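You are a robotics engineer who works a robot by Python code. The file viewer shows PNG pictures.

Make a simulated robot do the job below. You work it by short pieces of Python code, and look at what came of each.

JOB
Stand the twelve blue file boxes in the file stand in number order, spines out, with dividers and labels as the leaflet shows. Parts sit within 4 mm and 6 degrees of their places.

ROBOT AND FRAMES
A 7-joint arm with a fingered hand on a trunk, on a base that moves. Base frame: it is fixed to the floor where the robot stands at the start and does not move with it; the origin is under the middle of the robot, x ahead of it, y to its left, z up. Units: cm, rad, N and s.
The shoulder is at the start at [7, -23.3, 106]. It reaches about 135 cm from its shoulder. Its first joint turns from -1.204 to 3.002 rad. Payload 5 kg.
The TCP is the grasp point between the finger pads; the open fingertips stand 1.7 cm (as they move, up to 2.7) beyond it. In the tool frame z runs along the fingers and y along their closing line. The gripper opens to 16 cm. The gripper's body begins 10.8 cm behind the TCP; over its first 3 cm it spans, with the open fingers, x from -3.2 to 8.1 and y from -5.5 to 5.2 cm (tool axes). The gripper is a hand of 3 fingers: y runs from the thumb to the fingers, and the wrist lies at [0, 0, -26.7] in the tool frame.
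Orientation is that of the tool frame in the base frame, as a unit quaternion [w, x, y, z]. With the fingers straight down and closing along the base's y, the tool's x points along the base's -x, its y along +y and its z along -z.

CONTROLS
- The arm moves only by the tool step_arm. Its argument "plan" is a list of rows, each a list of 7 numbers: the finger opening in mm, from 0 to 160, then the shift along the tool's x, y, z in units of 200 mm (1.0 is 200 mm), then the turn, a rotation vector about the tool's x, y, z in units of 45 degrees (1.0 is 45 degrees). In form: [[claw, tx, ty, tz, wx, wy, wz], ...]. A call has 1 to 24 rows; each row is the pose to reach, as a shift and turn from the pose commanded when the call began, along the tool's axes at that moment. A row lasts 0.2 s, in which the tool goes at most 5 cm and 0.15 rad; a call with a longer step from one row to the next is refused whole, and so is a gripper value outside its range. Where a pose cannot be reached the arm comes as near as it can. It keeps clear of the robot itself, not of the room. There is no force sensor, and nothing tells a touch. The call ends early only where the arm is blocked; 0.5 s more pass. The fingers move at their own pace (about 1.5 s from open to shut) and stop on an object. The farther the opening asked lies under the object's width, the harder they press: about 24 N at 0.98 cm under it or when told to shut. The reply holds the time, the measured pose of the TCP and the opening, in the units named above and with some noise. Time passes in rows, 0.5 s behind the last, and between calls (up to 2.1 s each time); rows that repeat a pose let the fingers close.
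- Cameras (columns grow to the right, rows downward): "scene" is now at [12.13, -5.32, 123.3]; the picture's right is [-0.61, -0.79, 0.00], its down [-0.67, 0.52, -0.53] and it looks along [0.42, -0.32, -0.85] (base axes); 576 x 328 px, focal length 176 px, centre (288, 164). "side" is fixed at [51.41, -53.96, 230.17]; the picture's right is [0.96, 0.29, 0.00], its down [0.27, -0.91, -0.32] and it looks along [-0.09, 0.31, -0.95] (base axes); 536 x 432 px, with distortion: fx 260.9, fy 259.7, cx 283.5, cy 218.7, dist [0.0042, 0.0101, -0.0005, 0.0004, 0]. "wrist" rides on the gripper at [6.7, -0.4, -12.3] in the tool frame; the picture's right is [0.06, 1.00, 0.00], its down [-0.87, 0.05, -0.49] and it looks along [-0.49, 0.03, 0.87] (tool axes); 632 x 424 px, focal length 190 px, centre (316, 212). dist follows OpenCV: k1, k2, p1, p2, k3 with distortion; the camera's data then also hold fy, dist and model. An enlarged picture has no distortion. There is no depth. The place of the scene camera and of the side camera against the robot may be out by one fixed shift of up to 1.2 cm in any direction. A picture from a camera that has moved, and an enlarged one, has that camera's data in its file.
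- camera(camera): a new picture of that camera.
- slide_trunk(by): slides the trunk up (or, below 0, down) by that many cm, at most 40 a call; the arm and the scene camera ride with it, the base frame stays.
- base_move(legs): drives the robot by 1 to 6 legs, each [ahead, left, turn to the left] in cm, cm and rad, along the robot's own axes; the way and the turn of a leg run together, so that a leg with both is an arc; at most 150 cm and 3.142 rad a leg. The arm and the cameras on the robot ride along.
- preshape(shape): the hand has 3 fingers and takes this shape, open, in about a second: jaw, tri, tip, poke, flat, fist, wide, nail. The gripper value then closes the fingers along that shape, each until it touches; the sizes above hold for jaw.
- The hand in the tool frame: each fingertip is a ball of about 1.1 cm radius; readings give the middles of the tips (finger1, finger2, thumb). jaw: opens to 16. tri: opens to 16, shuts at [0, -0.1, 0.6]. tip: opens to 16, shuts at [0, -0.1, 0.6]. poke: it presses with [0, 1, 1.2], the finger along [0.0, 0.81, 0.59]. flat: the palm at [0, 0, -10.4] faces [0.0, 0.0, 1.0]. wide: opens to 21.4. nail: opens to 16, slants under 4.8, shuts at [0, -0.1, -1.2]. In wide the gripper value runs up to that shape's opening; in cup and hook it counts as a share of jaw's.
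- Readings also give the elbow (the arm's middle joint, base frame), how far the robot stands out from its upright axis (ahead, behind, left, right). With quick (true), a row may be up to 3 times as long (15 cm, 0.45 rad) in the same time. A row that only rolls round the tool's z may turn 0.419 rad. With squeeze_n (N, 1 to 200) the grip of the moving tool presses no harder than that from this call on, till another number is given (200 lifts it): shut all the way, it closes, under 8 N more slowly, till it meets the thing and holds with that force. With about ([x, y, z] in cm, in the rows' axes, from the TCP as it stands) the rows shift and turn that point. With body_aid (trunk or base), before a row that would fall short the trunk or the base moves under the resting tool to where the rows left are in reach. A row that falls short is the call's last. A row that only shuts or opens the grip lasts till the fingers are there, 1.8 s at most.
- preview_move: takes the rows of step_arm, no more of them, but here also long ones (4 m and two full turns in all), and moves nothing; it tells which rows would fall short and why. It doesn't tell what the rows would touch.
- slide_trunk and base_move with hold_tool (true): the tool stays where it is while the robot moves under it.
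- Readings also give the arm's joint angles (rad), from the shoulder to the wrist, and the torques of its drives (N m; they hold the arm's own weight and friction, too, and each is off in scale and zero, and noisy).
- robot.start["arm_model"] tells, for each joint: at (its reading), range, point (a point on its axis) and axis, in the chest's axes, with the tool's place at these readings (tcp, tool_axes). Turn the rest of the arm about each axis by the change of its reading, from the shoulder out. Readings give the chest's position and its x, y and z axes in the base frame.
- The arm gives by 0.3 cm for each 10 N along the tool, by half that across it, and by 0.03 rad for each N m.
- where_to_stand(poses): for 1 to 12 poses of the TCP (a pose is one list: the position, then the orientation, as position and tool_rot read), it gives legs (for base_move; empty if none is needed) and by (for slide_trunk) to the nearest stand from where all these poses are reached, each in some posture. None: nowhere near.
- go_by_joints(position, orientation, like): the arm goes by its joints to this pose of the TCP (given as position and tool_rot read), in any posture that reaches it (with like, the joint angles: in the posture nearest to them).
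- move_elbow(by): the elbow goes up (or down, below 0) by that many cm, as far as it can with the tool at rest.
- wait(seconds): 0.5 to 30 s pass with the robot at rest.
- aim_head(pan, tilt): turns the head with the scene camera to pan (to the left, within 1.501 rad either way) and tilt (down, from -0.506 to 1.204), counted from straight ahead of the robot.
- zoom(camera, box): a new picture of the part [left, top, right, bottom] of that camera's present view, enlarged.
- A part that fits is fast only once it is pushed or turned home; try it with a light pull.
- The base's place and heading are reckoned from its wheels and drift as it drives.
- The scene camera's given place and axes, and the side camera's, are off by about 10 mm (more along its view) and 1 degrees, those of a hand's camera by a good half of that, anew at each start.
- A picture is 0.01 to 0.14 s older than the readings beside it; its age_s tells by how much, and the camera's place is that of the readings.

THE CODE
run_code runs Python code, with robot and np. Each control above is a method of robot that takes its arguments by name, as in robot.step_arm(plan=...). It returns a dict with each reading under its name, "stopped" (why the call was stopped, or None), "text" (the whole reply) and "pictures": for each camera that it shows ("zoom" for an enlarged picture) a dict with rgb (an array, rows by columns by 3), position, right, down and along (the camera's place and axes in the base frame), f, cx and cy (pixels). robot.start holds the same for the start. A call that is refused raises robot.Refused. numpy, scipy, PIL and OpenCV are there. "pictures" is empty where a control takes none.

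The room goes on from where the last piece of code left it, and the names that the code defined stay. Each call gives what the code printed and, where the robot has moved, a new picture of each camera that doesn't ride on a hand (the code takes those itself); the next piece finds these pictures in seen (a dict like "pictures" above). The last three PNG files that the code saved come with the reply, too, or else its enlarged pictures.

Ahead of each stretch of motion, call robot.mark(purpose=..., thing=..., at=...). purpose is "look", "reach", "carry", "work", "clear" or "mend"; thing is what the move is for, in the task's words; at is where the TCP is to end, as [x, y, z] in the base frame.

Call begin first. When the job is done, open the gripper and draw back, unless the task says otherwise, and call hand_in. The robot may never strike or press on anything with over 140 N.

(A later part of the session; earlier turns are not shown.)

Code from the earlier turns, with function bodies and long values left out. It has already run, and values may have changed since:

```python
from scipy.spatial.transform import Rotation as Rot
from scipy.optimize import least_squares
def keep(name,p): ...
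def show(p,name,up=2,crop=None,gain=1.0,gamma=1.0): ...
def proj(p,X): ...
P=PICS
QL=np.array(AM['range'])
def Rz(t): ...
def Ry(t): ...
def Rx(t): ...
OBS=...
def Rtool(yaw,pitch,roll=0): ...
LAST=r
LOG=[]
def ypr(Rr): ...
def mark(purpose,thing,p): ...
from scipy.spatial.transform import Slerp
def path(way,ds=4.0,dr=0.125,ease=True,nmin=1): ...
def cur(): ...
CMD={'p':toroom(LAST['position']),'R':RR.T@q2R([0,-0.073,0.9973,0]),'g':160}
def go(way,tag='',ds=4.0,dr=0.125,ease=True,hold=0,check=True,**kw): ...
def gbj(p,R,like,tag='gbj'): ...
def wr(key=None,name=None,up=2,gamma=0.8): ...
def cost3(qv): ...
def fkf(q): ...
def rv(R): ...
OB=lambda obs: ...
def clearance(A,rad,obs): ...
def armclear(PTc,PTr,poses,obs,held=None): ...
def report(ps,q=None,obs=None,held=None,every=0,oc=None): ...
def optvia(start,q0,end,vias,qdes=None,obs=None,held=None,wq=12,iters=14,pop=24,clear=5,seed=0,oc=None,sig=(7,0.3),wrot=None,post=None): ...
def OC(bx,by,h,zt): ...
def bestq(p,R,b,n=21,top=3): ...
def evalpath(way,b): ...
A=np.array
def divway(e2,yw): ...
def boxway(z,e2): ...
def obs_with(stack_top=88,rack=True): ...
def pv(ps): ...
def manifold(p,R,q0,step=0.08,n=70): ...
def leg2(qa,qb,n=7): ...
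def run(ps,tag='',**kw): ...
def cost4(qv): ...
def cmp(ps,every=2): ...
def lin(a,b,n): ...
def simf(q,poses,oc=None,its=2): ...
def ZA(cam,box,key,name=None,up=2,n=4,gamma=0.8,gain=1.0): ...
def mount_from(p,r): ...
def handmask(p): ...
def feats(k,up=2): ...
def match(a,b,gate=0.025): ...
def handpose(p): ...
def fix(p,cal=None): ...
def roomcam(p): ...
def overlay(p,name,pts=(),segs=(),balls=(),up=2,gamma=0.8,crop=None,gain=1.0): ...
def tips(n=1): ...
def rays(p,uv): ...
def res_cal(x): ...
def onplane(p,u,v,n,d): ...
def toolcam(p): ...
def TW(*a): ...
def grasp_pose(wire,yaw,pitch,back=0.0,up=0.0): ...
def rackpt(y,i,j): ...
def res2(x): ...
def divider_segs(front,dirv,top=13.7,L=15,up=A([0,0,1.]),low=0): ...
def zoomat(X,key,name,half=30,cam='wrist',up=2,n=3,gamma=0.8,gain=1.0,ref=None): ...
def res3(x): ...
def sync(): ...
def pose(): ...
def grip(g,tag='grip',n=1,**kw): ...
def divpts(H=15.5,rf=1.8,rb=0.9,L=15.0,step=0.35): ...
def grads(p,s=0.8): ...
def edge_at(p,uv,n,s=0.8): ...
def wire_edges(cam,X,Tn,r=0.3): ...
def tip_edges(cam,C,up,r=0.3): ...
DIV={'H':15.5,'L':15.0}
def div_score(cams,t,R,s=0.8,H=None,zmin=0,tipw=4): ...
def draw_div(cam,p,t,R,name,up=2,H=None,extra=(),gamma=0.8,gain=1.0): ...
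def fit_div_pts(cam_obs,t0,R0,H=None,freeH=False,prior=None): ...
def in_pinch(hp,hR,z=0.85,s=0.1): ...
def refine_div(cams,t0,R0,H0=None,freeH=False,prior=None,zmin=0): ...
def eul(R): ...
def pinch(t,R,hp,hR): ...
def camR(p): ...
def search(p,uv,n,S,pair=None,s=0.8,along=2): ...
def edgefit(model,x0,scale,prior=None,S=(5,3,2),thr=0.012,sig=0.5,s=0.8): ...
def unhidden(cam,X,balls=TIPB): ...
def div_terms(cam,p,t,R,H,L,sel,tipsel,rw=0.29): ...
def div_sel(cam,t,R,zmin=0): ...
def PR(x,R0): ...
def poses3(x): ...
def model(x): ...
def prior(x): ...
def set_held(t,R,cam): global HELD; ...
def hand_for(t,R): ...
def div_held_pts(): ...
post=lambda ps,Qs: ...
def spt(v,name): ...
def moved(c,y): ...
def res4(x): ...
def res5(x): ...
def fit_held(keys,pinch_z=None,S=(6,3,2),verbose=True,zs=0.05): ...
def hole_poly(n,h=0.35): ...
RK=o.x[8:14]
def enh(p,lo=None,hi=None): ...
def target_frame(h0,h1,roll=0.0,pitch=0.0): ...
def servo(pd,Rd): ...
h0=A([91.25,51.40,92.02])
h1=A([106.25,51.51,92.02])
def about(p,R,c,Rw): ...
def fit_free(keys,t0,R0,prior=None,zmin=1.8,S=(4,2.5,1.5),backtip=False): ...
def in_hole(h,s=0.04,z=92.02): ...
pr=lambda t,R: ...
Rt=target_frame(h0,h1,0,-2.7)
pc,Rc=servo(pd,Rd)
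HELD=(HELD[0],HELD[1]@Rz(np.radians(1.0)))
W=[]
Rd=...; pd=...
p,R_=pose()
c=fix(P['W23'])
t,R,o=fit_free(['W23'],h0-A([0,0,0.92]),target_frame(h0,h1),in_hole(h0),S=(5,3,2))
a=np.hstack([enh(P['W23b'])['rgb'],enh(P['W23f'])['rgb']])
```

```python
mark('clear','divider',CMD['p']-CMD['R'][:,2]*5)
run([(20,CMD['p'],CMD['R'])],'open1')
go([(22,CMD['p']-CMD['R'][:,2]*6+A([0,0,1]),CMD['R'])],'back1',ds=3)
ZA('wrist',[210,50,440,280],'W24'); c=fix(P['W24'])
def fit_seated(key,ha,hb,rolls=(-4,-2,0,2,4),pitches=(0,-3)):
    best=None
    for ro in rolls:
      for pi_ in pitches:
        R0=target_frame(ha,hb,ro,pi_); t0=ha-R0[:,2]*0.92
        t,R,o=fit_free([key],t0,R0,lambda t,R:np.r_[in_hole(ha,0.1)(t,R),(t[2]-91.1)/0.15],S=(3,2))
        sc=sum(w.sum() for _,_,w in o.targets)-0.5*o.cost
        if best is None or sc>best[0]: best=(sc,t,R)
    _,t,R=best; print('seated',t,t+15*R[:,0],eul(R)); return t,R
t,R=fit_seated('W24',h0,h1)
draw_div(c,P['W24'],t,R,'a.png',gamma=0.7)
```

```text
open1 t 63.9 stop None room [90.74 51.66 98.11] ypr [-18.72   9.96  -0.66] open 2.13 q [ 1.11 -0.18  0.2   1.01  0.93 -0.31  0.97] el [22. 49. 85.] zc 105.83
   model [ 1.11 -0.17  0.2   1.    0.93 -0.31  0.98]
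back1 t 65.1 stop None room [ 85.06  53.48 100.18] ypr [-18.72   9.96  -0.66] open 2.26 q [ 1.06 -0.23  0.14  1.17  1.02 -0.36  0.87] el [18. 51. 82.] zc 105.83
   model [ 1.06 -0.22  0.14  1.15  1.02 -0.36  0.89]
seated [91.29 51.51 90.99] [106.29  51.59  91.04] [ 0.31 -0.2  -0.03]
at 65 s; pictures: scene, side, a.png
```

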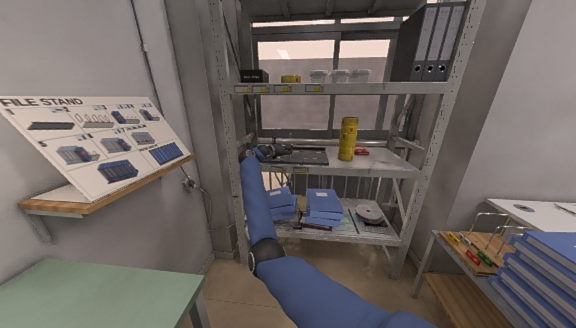

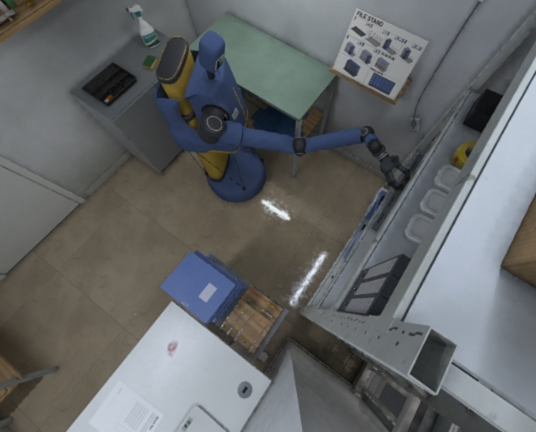

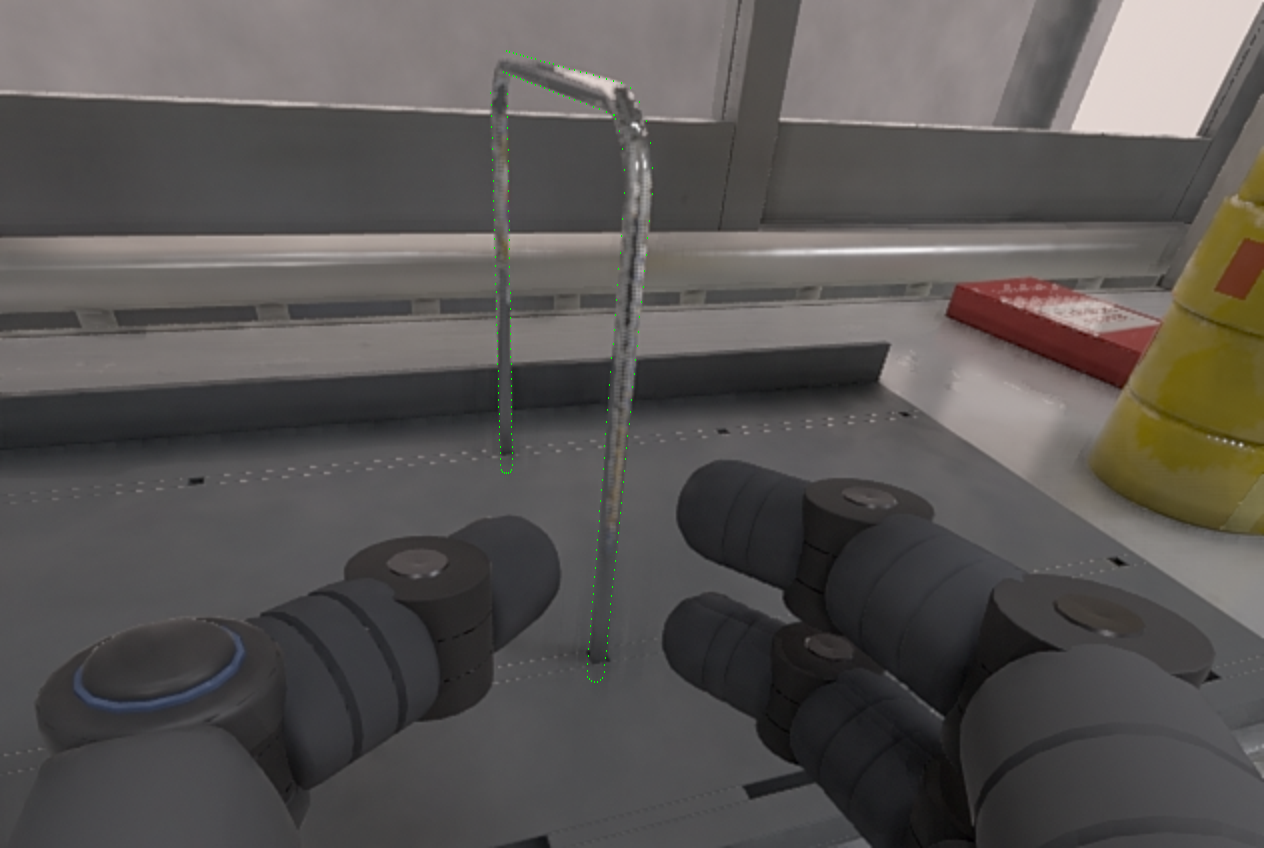

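```python
def here(): return (CMD['g'],CMD['p'],CMD['R'])
def pvlong(ps):
    k=int(np.ceil(len(ps)/23)); return pv(ps[k-1::k]+[ps[-1]])
def travel(way,tag,obs=None,held=None,skip=(0,0),ds=4.5,dr=0.135,hold=0,minclear=2.0,show_=0,**kw):
    ps=path([here()]+[(g,A(p,float),R) for g,p,R in way],ds,dr)
    Qs,Es,PTc,PTr=simf(LAST['joint angles'],ps); sl=slice(skip[0],len(ps)-skip[1])
    body,ca,_=armclear(PTc,PTr,ps,obs or OBS,held); _,_,ch=armclear(PTc[sl],PTr[sl],ps[sl],obs or OBS,held); t=pvlong(ps)
    print('rows',len(ps),'q_end',Qs[-1],'marg',np.minimum(Qs-QL[:,0],QL[:,1]-Qs).min().round(2),'err',Es.max().round(2),'body',round(body,1),'arm',round(ca[0],1),ca[1],'hand',round(ch[0],1),ch[1],[int(i) for i in ch[2]],'|',t)
    if show_:
        for i in range(0,len(ps),show_): print('   ',ps[i][1].round(0),ypr(ps[i][2]).round(0),Qs[i],PTr[i,3].round(0))
    if 'every' not in t or ca[0]<3 or ch[0]<minclear: print('NOT RUN'); return False
    ps+=[ps[-1]]*hold
    n=int(np.ceil(len(ps)/24)); m=int(np.ceil(len(ps)/n))
    for i in range(0,len(ps),m):
        if not run(ps[i:i+m],tag,**kw): return False
    return True
mark('reach','divider',[56,-50,65.6])
ok=travel([(22,[70,50,104],Rtool(-22,8)),(22,[62,10,96],Rtool(-48,4)),(22,[55,-24,71],Rtool(-100,8))],'toRack2')
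if ok:
    wr('W25','a.png'); ZA('wrist',[400,20,600,160],'W25a','b.png',2,gamma=0.7); ZA('wrist',[380,120,560,240],'W25b','c.png',2,gamma=0.7)
```

```text
rows 24 q_end [0.78 0.16 0.81 1.23 1.39 0.25 1.18] marg 0.07 err 0.01 body 4.0 arm 13.9 mid hand 7.2 mid [0, 1] | every row is in reach
toRack2 t 70.4 stop None room [ 54.81 -23.98  71.18] ypr [-100.14    7.89    0.09] open 2.28 q [0.85 0.09 0.97 1.3  1.23 0.39 1.09] el [22. 30. 70.] zc 105.75
   model [0.78 0.16 0.81 1.23 1.39 0.25 1.18]
at 70 s; pictures: scene, side, a.png, b.png, c.png
```

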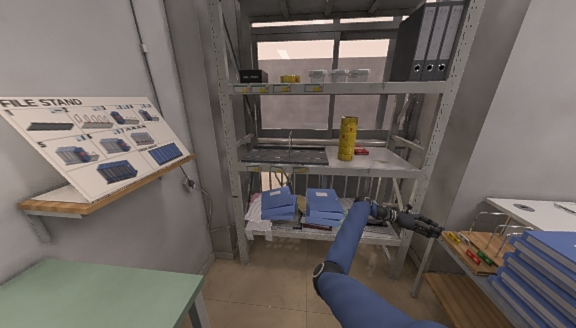

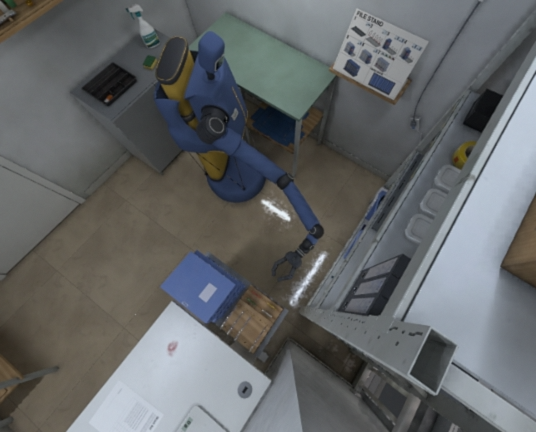

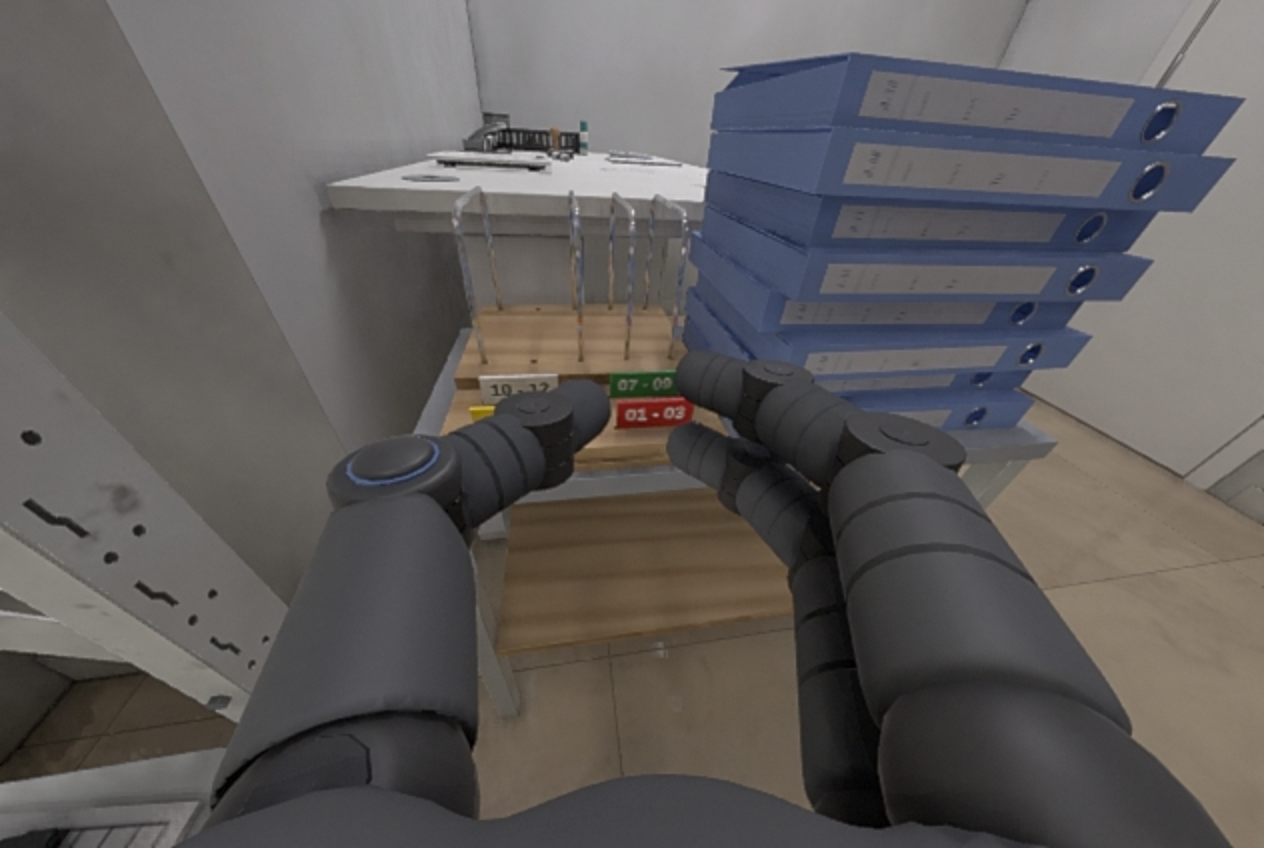

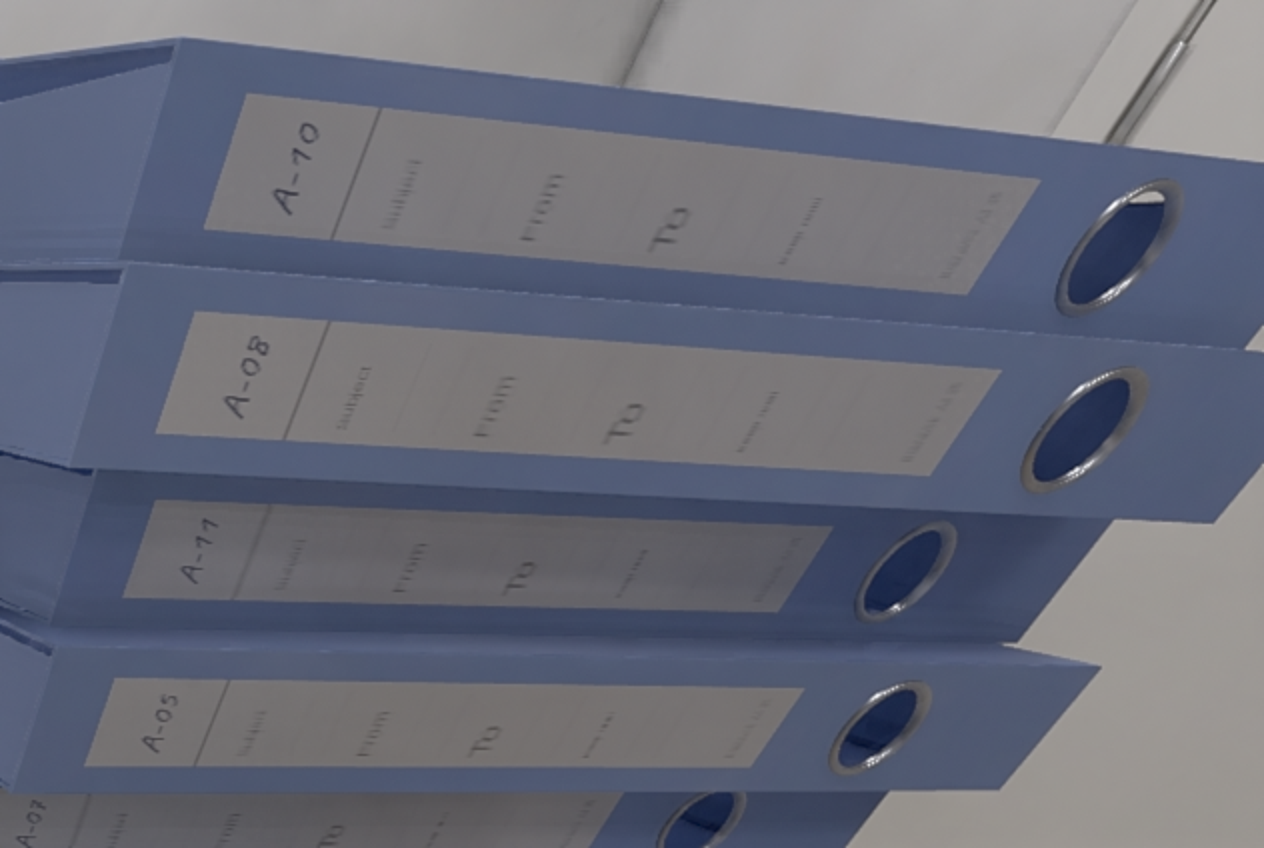

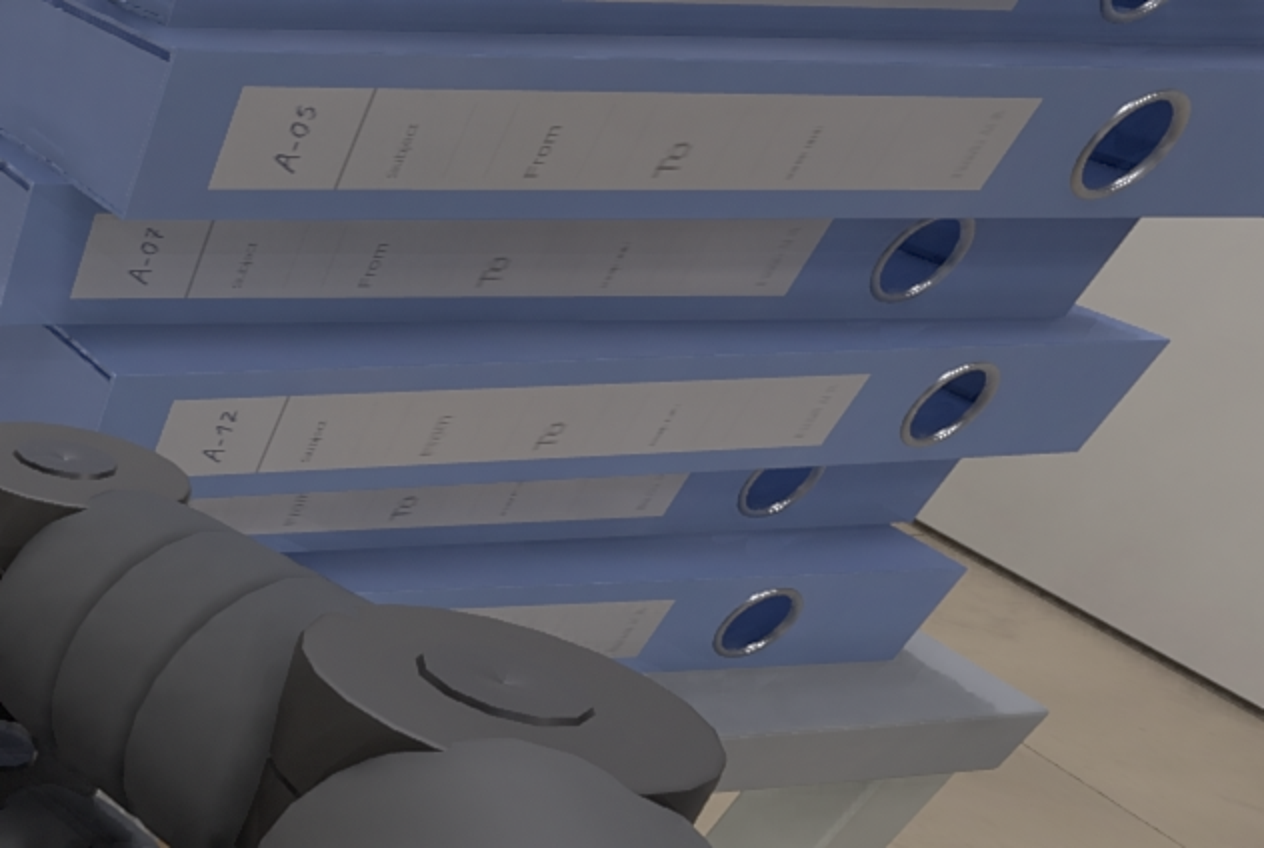

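```python
keep('S7',seen['scene']); ZA('scene',[250,178,355,238],'S7low'); ZA('scene',[240,118,340,175],'S7stand'); ZA('scene',[470,205,576,300],'S7cart')
RRK=lambda: Rz(np.radians(-90)+RK[3])
def fit_rack(key,i,roll=0.7):
    h=rackpt(RK,i,0); R0=RRK()@Rx(np.radians(roll)); t0=h-R0[:,2]*2.35
    t,R,o=fit_free([key],t0,R0,lambda t,R:np.r_[in_hole(h,0.06,RK[2])(t,R),(t[2]-t0[2])/0.1,R[2,0]/0.002],zmin=3.0,S=(5,3,2)); return t,R
def pick_div(i,psi,pitch=8,pre=7,n='d'):
    wire=rackpt(RK,i,0)+A([-0.04,0.08,5.6]); pg,Rg=grasp_pose(wire,-90+psi,pitch); pg=pg+Rg[:,2]*0.03
    mark('reach','divider',pg)
    o=dict(OBS); o['rack']=([44,-66,50],[68,-37,61.4]); o['stack']=([8,-64,57],[42,-37,86])
    if not travel([(20,pg-Rg[:,2]*pre+A([0,0,0.6]),Rg),(20,pg,Rg)],'at',obs=o,ds=3.5,hold=1,minclear=-0.5): return False
    ZA('wrist',[200,20,440,300],n+'a'); c=fix(P[n+'a']); t,R=fit_rack(n+'a',i); pc=pinch(t,R,c['hp'],c['hR']); print('before close',eul(R),'pinch',pc,c['hp']-pg)
    draw_div(c,P[n+'a'],t,R,'a.png',gamma=0.7,up=1.5); return t,R,pc
def close_lift(t,R,pc,n='d',lift=5.5):
    d=CMD['R']@A([0,pc[1]-0.05,pc[2]-0.52]); d[2]=0
    if np.linalg.norm(d)>0.17: run([(20,CMD['p']+d,CMD['R'])]*2,'centre')
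    grip(0,'close'); c=fix(wr()); print(LAST['fingertips'])
    set_held(t,R,c); b=CMD['p'].copy()
    run([(0,b+A([0,0,dz]),CMD['R']) for dz in (0.4,1.3,2.6,4.2,lift)],'lift')
    ZA('wrist',[200,20,440,300],n+'b'); ZA('wrist',[250,150,390,300],n+'c')
    t,R=fit_held_multi([n+'b',n+'c'],yaws=(-1,0,1),rolls=(-0.8,0,0.8))
    draw_div(fix(P[n+'b']),P[n+'b'],t,R,'b.png',gamma=0.7,up=1.5)
def fit_held_multi(keys,yaws=(-4,-2,0,2,4),rolls=(0,),pitches=(0,),zs=0.05):
    global HELD
    H0=HELD; best=None; cm={k:fix(P[k]) for k in keys}; c0=cm[keys[0]]
    piv=pinch(H0[0],H0[1],np.zeros(3),np.eye(3))
    for ya in yaws:
      for ro in rolls:
        for pi_ in pitches:
            dR=H0[1]@Rz(np.radians(ya))@Ry(np.radians(pi_))@Rx(np.radians(ro))@H0[1].T; th,Rh=piv+dR@(H0[0]-piv),dR@H0[1]
            W=lambda x,c:(c['hp']+c['hR']@(th+x[:3]),c['hR']@PR(x[3:6],Rh))
            sel={k:div_sel(cm[k],*W(np.zeros(6),cm[k])) for k in keys}
            model=lambda x:sum([div_terms(cm[k],P[k],*W(x,cm[k]),DIV['H'],DIV['L'],*sel[k]) for k in keys],[])
            def prior(x):
                t_,R_=th+x[:3],PR(x[3:6],Rh); pp=pinch(t_,R_,np.zeros(3),np.eye(3))
                return np.r_[(pp[2]-piv[2])/zs,(np.linalg.norm(pp-t_)-np.linalg.norm(piv-H0[0]))/zs,x[:3]/1,x[3:6]/0.05]
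            x,o=edgefit(model,np.zeros(6),A([.1,.1,.1,.01,.01,.01]),prior,S=(4,2))
            sc=0
            for (p,uv,n,pair,w) in model(x):
                off,g=search(p,uv,n,1.5,pair); sc+=(np.sqrt(g)*np.exp(-off**2/0.8)).sum()*(1 if pair is not None else 2)
            if best is None or sc>best[0]: best=(sc,W(x,c0))
    t,R=best[1]; set_held(t,R,c0)
    print('held: tips',t,t+R[:,0]*15,'eul',eul(R),'pinch',pinch(t,R,c0['hp'],c0['hR']),'turned',np.degrees(rv(H0[1].T@HELD[1])),'score',round(best[0],1)); return t,R
res=pick_div(2,-12,n='d2')
```

```text
rows 9 q_end [0.9  0.49 1.17 0.78 1.06 0.44 1.26] marg 0.25 err 0.0 body 10.2 arm 9.6 rack hand 0.5 rack [8, 4] | every row is in reach
at t 72.8 stop None room [ 56.09 -50.06  65.5 ] ypr [-102.16    8.08   -0.22] open 1.85 q [0.9  0.48 1.18 0.8  1.05 0.44 1.24] el [27.  9. 77.] zc 105.83
   model [0.9  0.49 1.17 0.78 1.06 0.44 1.26]
before close [-89.39   0.03   0.22] pinch [0.   0.26 0.43] [ 0.25 -0.23 -0.05]
at 73 s; pictures: scene, side, a.png
```

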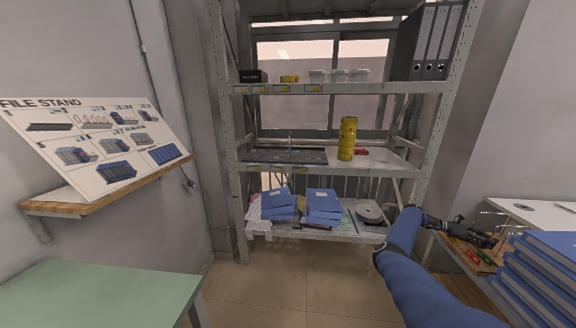

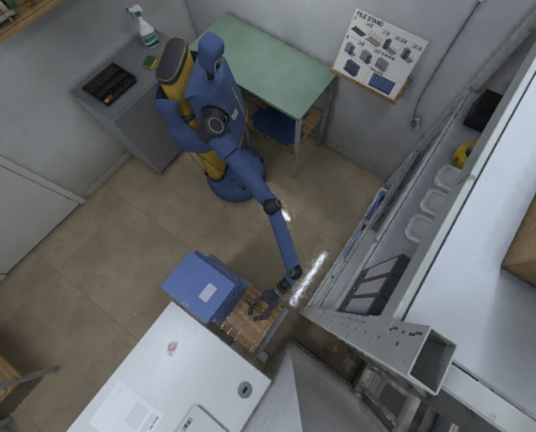

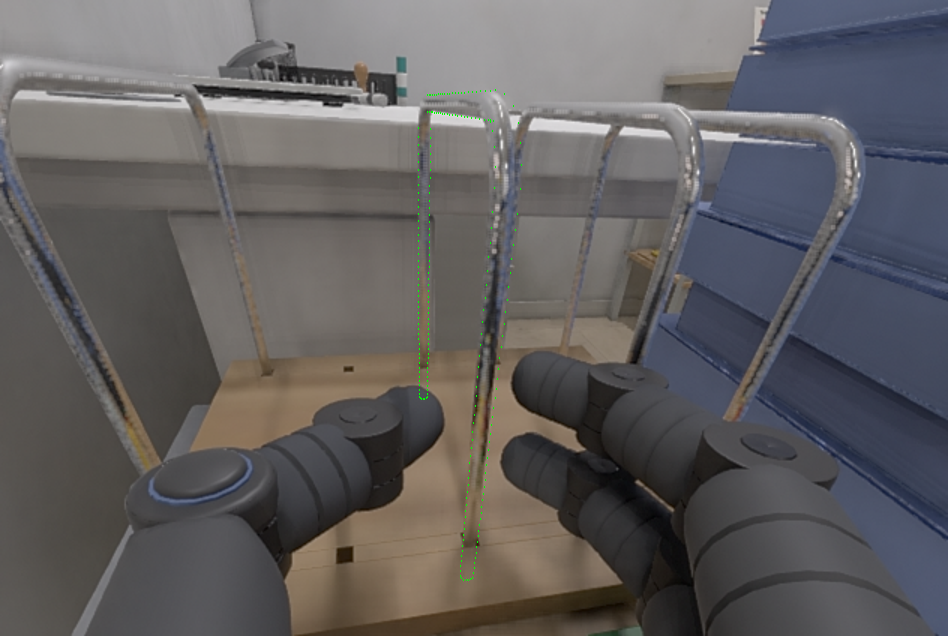

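```python
t,R,pc=res; pc=pinch(t,R,CMD['p'],CMD['R']); print(pc)
mark('carry','divider',[90.5,65.5,98.5])
close_lift(t,R,pc,'d2')
```

```text
[ 0.   -0.04  0.6 ]
close t 73.9 stop None room [ 56.03 -50.03  65.48] ypr [-101.94    8.08   -0.2 ] open 0.11 q [0.9  0.48 1.18 0.81 1.05 0.43 1.24] el [27.  9. 77.] zc 105.83
   model [0.9  0.48 1.18 0.79 1.05 0.45 1.25]
[[1.5, 0.91, 0.63], [-1.48, 1.18, 0.76], [0.03, -1.18, 0.45]]
lift t 75.4 stop None room [ 55.89 -49.87  70.96] ypr [-102.01    8.04   -0.14] open 0.0 q [0.9  0.47 1.11 0.92 1.08 0.35 1.17] el [27. 10. 77.] zc 105.84
   model [0.91 0.47 1.13 0.89 1.07 0.38 1.17]
held: tips [ 56.13 -50.09  62.9 ] [ 56.15 -65.09  62.47] eul [-89.94   1.65   1.55] pinch [0.   0.15 0.43] turned [ 1.34  1.61 -0.75] score 12.0
at 75 s; pictures: scene, side, b.png
```

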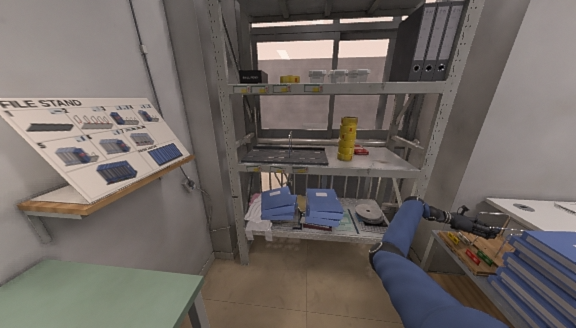

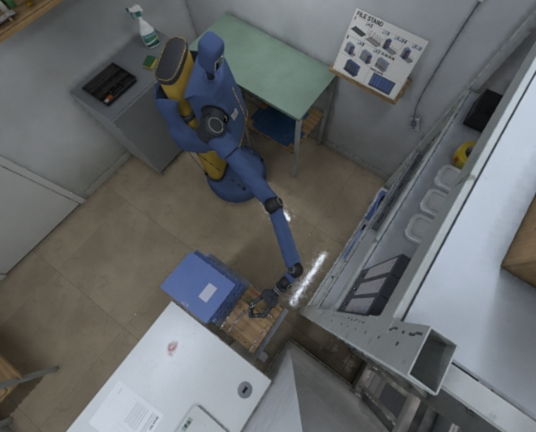

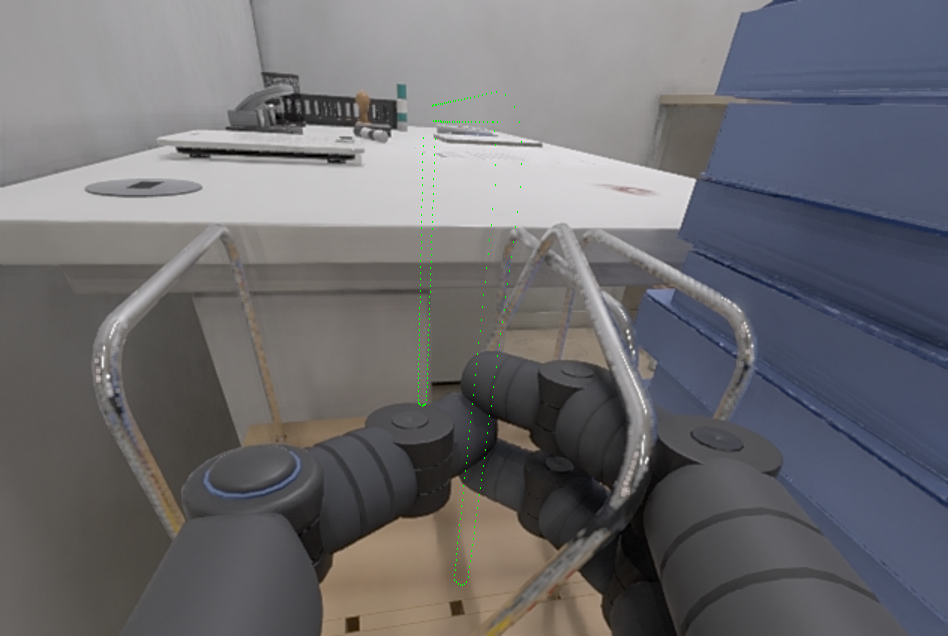

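```python
wr('M1','a.png',gamma=0.7); ZA('side',[232,283,296,343],'M1d','b.png',2); ZA('scene',[440,195,540,285],'M1s','c.png',2.2,gamma=0.7); print(LAST['fingertips'])
```

```text
[[1.5, 0.39, 0.47], [-1.56, 0.39, 0.35], [-0.05, -0.43, 0.08]]
at 75 s; pictures: a.png, b.png, c.png
```

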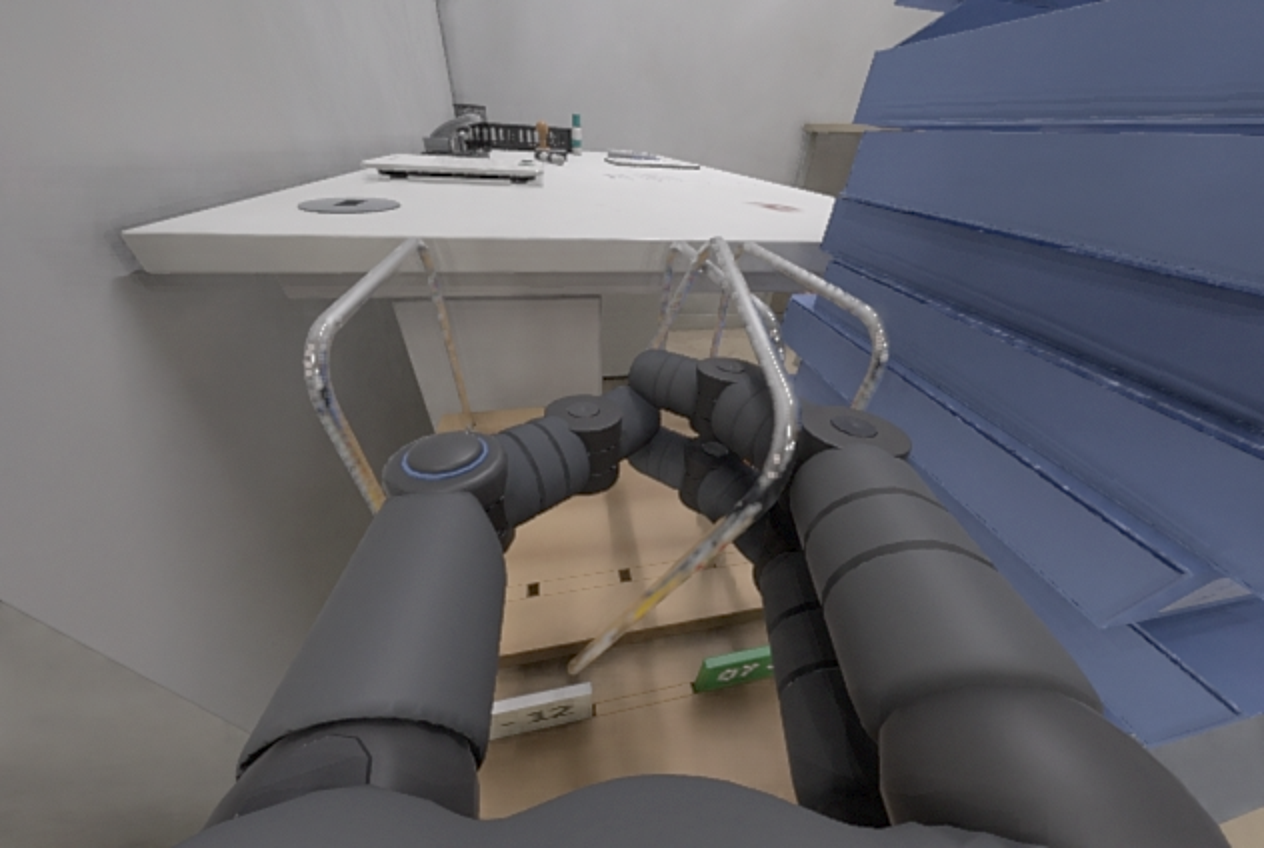

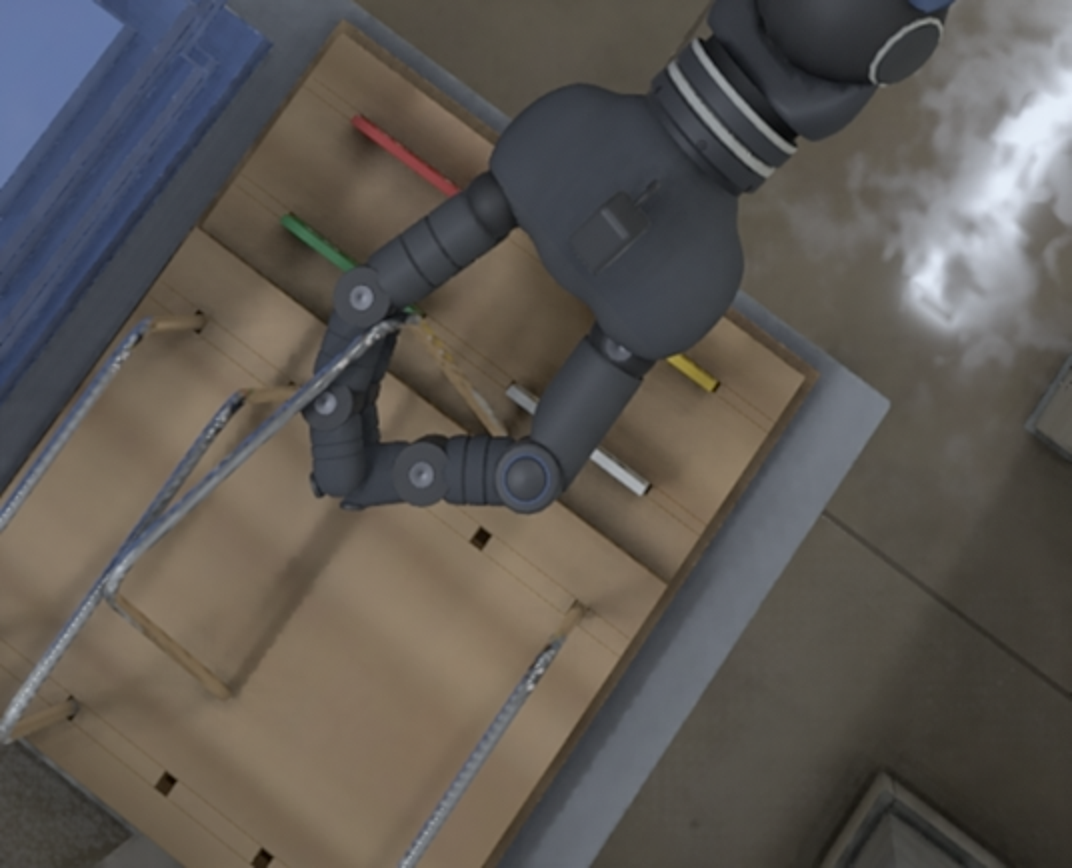

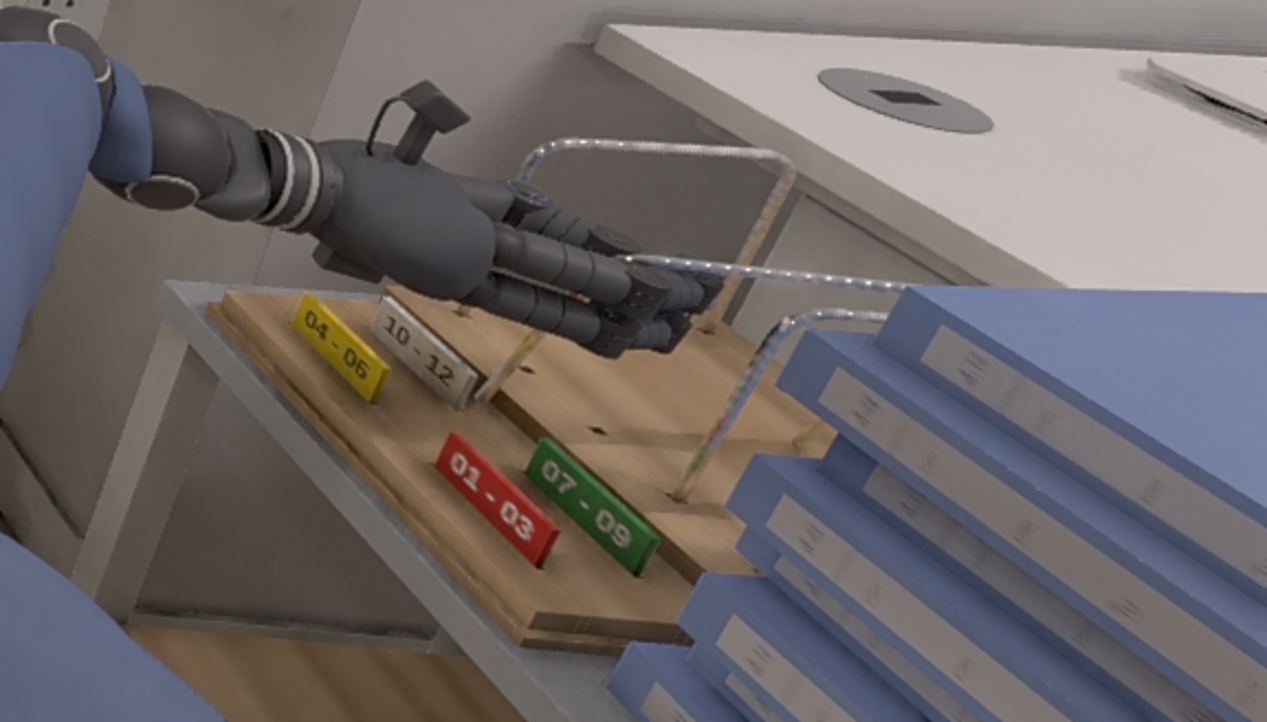

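```python
for tg,r in LOG:
    if tg in('at1','close1','lift1','at','close','lift','close1b','swing2','seat1','open1','hover1','align1'): print(tg,r['time_s'],r['opening'],r['joint torques'],r['fingertips'])
cM=fix(P['M1']); cD=roomcam(P['M1d']); cS=roomcam(P['M1s'])
# local correction of the side camera from the empty rack holes
ob=[((3,0),(481,539)),((2,1),(166,783)),((3,1),(262,858)),((1,1),(72,707)),((0,0),(200,321)),((4,0),(580,608))]
def rs(y): 
    c=moved(cD,y); return np.r_[((proj(c,[rackpt(RK,*ij) for ij,_ in ob])-A([u for _,u in ob])/2)/0.5).ravel(),y[:3]/1.5,y[3:]/0.02]
oo=least_squares(rs,np.zeros(6),x_scale=[1,1,1,.01,.01,.01]); YD=oo.x; print(YD,oo.fun.round(1)); cD=moved(cD,YD)
obs=[(cM,'f',575/2,667/2),(cD,'b',227/2,691/2),(cM,0,660/2,592/2),(cM,0,750/2,512/2),(cD,0,470/2,395/2),(cD,0,437/2,345/2),(cM,2,737/2,285/2),(cM,2,772/2,360/2),(cD,2,150/2,540/2),(cD,2,340/2,365/2),(cD,3,130/2,615/2),(cM,3,690/2,275/2)]
t,R,_,o=fit_div_pts(obs,A([59,-46.5,59]),Rz(np.radians(-100))@Rx(np.radians(22))); print(t,t+15*R[:,0],eul(R),o.fun.round(1))
tL,RL=t,R
for nm,x in dict(frontcorner=[0.53,0,15.97],topmid=[7.5,0,16.5],backcorner=[15,0,16.5],leg8=[0,0,8],leg13=[0,0,13]).items(): X=t+R@A(x,float); print(nm,X,'tool',cM['hR'].T@(X-cM['hp']))
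```

```text
at1 31.8 2.07 [30.64, 30.94, -11.55, 9.38, -0.38, 1.42, -0.32] [[1.48, 2.0, 0.62], [-1.48, 1.97, 0.66], [-0.01, -2.22, 0.42]]
close1 33.7 0.36 [30.09, 33.83, -10.55, 11.69, 0.57, 1.9, -0.07] [[1.52, 1.01, 0.47], [-1.47, 1.06, 0.51], [0.05, -1.06, 0.42]]
lift1 36.1 0.32 [31.07, 31.48, -11.6, 11.25, -0.84, 1.33, -0.19] [[1.52, 1.01, 0.47], [-1.54, 1.06, 0.64], [0.05, -1.06, 0.42]]
hover1 46.8 0.26 [46.16, 0.23, -7.81, 13.91, -1.96, 1.06, -0.12] [[1.51, 0.87, 0.51], [-1.54, 1.06, 0.64], [0.05, -1.06, 0.42]]
align1 48.1 0.26 [46.19, -0.35, -8.7, 13.45, -1.75, 1.21, -0.11] [[1.51, 0.87, 0.51], [-1.54, 1.06, 0.64], [0.05, -1.06, 0.42]]
close1b 58.4 0.14 [42.64, -1.29, -8.31, 13.43, -1.32, 1.0, -0.2] [[1.48, 1.1, 0.47], [-1.49, 1.19, 0.54], [0.0, -1.04, 0.45]]
swing2 60.8 0.14 [46.42, -1.77, -8.76, 12.65, -1.53, 1.06, 0.17] [[1.53, 0.99, 0.49], [-1.51, 1.17, 0.67], [-0.02, -1.02, 0.37]]
seat1 62.7 0.14 [45.96, -1.88, -10.28, 12.32, -1.75, 1.07, -0.16] [[1.53, 0.99, 0.49], [-1.51, 1.17, 0.67], [-0.02, -1.02, 0.37]]
open1 63.9 2.13 [46.38, -2.39, -8.57, 12.71, -1.48, 1.03, -0.06] [[1.49, 1.95, 0.67], [-1.51, 2.13, 0.58], [0.02, -2.25, 0.52]]
at 72.8 1.85 [28.84, 33.11, -12.43, 12.24, -0.87, 0.94, -0.36] [[1.55, 2.19, 0.66], [-1.56, 2.0, 0.72], [-0.07, -2.29, 0.5]]
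close 73.9 0.11 [30.49, 32.76, -12.33, 10.61, -0.68, 0.9, -0.13] [[1.5, 0.91, 0.63], [-1.48, 1.18, 0.76], [0.03, -1.18, 0.45]]
lift 75.4 0.0 [30.45, 33.55, -12.8, 11.55, -1.04, 1.13, -0.14] [[1.5, 0.39, 0.47], [-1.56, 0.39, 0.35], [-0.05, -0.43, 0.08]]
[ 0.43 -1.08 -0.74  0.   -0.01  0.01] [ 0.9 -2.1  0.8 -0.7  1.4  0.7 -0.6 -0.4 -0.9 -0.1 -1.7  2.5  0.3 -0.7 -0.5  0.1 -0.6  0.5]
[ 59.08 -46.75  58.79] [ 56.03 -61.38  60.09] [-101.77   -4.97   19.97] [-4.6 -0.5  0.2  3.7 -3.6  0.3 -1.8 -3.4  4.3 -3.8  1.4  1.  -4.3 -0.8  6.   6.2  0.  -0.1 -0.1 -0.1 -0.3  0.   0. ]
frontcorner [ 53.9  -44.88  73.79] tool [ 2.08  3.25 -4.82]
topmid [ 52.31 -51.6   74.89] tool [4.13 3.43 1.86]
backcorner [ 50.79 -58.92  75.54] tool [5.82 3.42 9.16]
leg8 [ 56.54 -45.56  66.28] tool [-5.33  0.51 -3.66]
leg13 [ 54.95 -44.81  70.96] tool [-0.75  2.23 -4.71]
at 75 s; pictures: none, as the robot has not moved
```

```python
ZA('wrist',[260,105,440,355],'M2')
cM2=fix(P['M2'])
def fit_any(cams,t0,R0,S=(6,4,2),prior=None,hide=True):
    sel={}
    for i,(c,p) in enumerate(cams):
        pts,tan,part=divpts(16.6,L=15.0); ok=part!=1
        if 'hp' in c and hide: ok&=unhidden(c,t0+pts@R0.T)|(((t0+pts@R0.T-c['hp'])@c['hR'])[:,0]>2.5)
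        sel[i]=(ok,[0] if 'hp' in c else [1])
    model=lambda x:sum([div_terms(c,p,t0+x[:3],PR(x[3:],R0),16.5,15.0,*sel[i]) for i,(c,p) in enumerate(cams)],[])
    pr=lambda x:np.r_[prior(t0+x[:3],PR(x[3:],R0)) if prior else [],x[:3]/1,x[3:]/0.1]
    x,o=edgefit(model,np.zeros(6),A([.1,.1,.1,.01,.01,.01]),pr,S=S); return t0+x[:3],PR(x[3:],R0),o
t,R,o=fit_any([(cM2,P['M2']),(cD,P['M1d'])],tL,RL,prior=lambda t,R:[((t+15*R[:,0])[2]-60.08)/0.05]); print(t,t+15*R[:,0],eul(R)); tL,RL=t,R
draw_div(cM2,P['M2'],t,R,'a.png',up=1.5,gamma=0.7); draw_div(cD,P['M1d'],t,R,'b.png',up=1.5)
def seg_d(X,a,b):
    u=np.clip(((X-a)@(b-a))/((b-a)@(b-a)),0,1); return np.linalg.norm(X-a-u[...,None]*(b-a),axis=-1)
def finger_caps(op):
    s=(op-3.0)/2; C=[]
    for x in (1.5,-1.5):
        J=A([[x,2.6+s,0.62],[x,4.3+0.85*s,-1.7],[x,5.5+0.5*s,-5.5],[x,3.6,-11]]); C+=[(J[0],J[1],1.15),(J[1],J[2],1.35),(J[2],J[3],1.35)]
    J=A([[0,-2.7-s,0.52],[0,-3.7-0.85*s,-2.2],[0,-5.9-0.5*s,-5.5],[0,-3.6,-11]]); C+=[(J[0],J[1],1.2),(J[1],J[2],1.4),(J[2],J[3],1.5)]
    return C
def finger_clear(X,p,R,op):
    Xl=(X-p)@R; return min((seg_d(Xl,a,b)-r).min() for a,b,r in finger_caps(op))
pts,_,_=divpts(16.5); WL=tL+pts@RL.T
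W2=rackpt(RK,1,0)-A([0,0,2.35])+pts@RRK().T
LAB=A([[x,y,61.3] for x in np.arange(46,66,0.5) for y in (-40,-45)])
Rg=RL@Rtool(0,15); wire=tL+RL[:,2]*9.6; pg=wire-Rg[:,2]*0.52; print(pg,ypr(Rg))
s0=here(); print('now',finger_clear(WL,s0[1],s0[2],-1.4)-0.3)
mid=(22,A([56.7,-47.6,68.9]),Slerp([0,1],Rot.from_matrix([s0[2],Rg]))([0.75]).as_matrix()[0])
ps=[(22,s0[1]+A([0,0,-0.4]),s0[2])]+path([(22,s0[1]+A([0,0,-0.4]),s0[2]),mid,(22,pg,Rg)],ds=0.8,dr=0.06)
for g,p,R_ in ps: print(p,ypr(R_).round(0),'own %.2f nb %.2f lab %.2f'%(finger_clear(WL,p,R_,2.2)-0.3,finger_clear(W2,p,R_,2.2)-0.3,finger_clear(LAB,p,R_,2.2)))
print(pv(ps))
```

```text
[ 59.06 -46.84  58.73] [ 55.98 -61.46  60.06] [-101.89   -5.07   20.16]
[ 56.05 -44.87  67.79] [-96.71   9.01  20.34]
now -0.7128167306224507
[ 56.03 -49.92  70.59] [-102.    8.    0.] own 0.38 nb 1.16 lab 6.91
[ 56.17 -49.72  70.39] [-102.    8.    2.] own 0.44 nb 1.33 lab 6.58
[ 56.41 -49.28  70.  ] [-101.    8.    5.] own 0.53 nb 1.66 lab 5.93
[ 56.57 -48.79  69.63] [-100.    9.    8.] own 0.61 nb 1.97 lab 5.30
[ 56.66 -48.26  69.28] [-99.   9.  11.] own 0.71 nb 2.24 lab 4.70
[ 56.7  -47.7   68.96] [-98.   9.  15.] own 0.73 nb 2.55 lab 4.15
[ 56.66 -47.05  68.62] [-98.   9.  16.] own 0.51 nb 2.94 lab 3.73
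[ 56.53 -46.36  68.32] [-97.   9.  18.] own 0.34 nb 3.35 lab 3.47
[ 56.34 -45.68  68.06] [-97.   9.  19.] own 0.35 nb 3.79 lab 3.14
[ 56.15 -45.14  67.88] [-97.   9.  20.] own 0.59 nb 4.16 lab 2.87
[ 56.05 -44.87  67.79] [-97.   9.  20.] own 0.77 nb 4.36 lab 2.74
every row is in reach
at 75 s; pictures: scene, side, a.png, b.png
```

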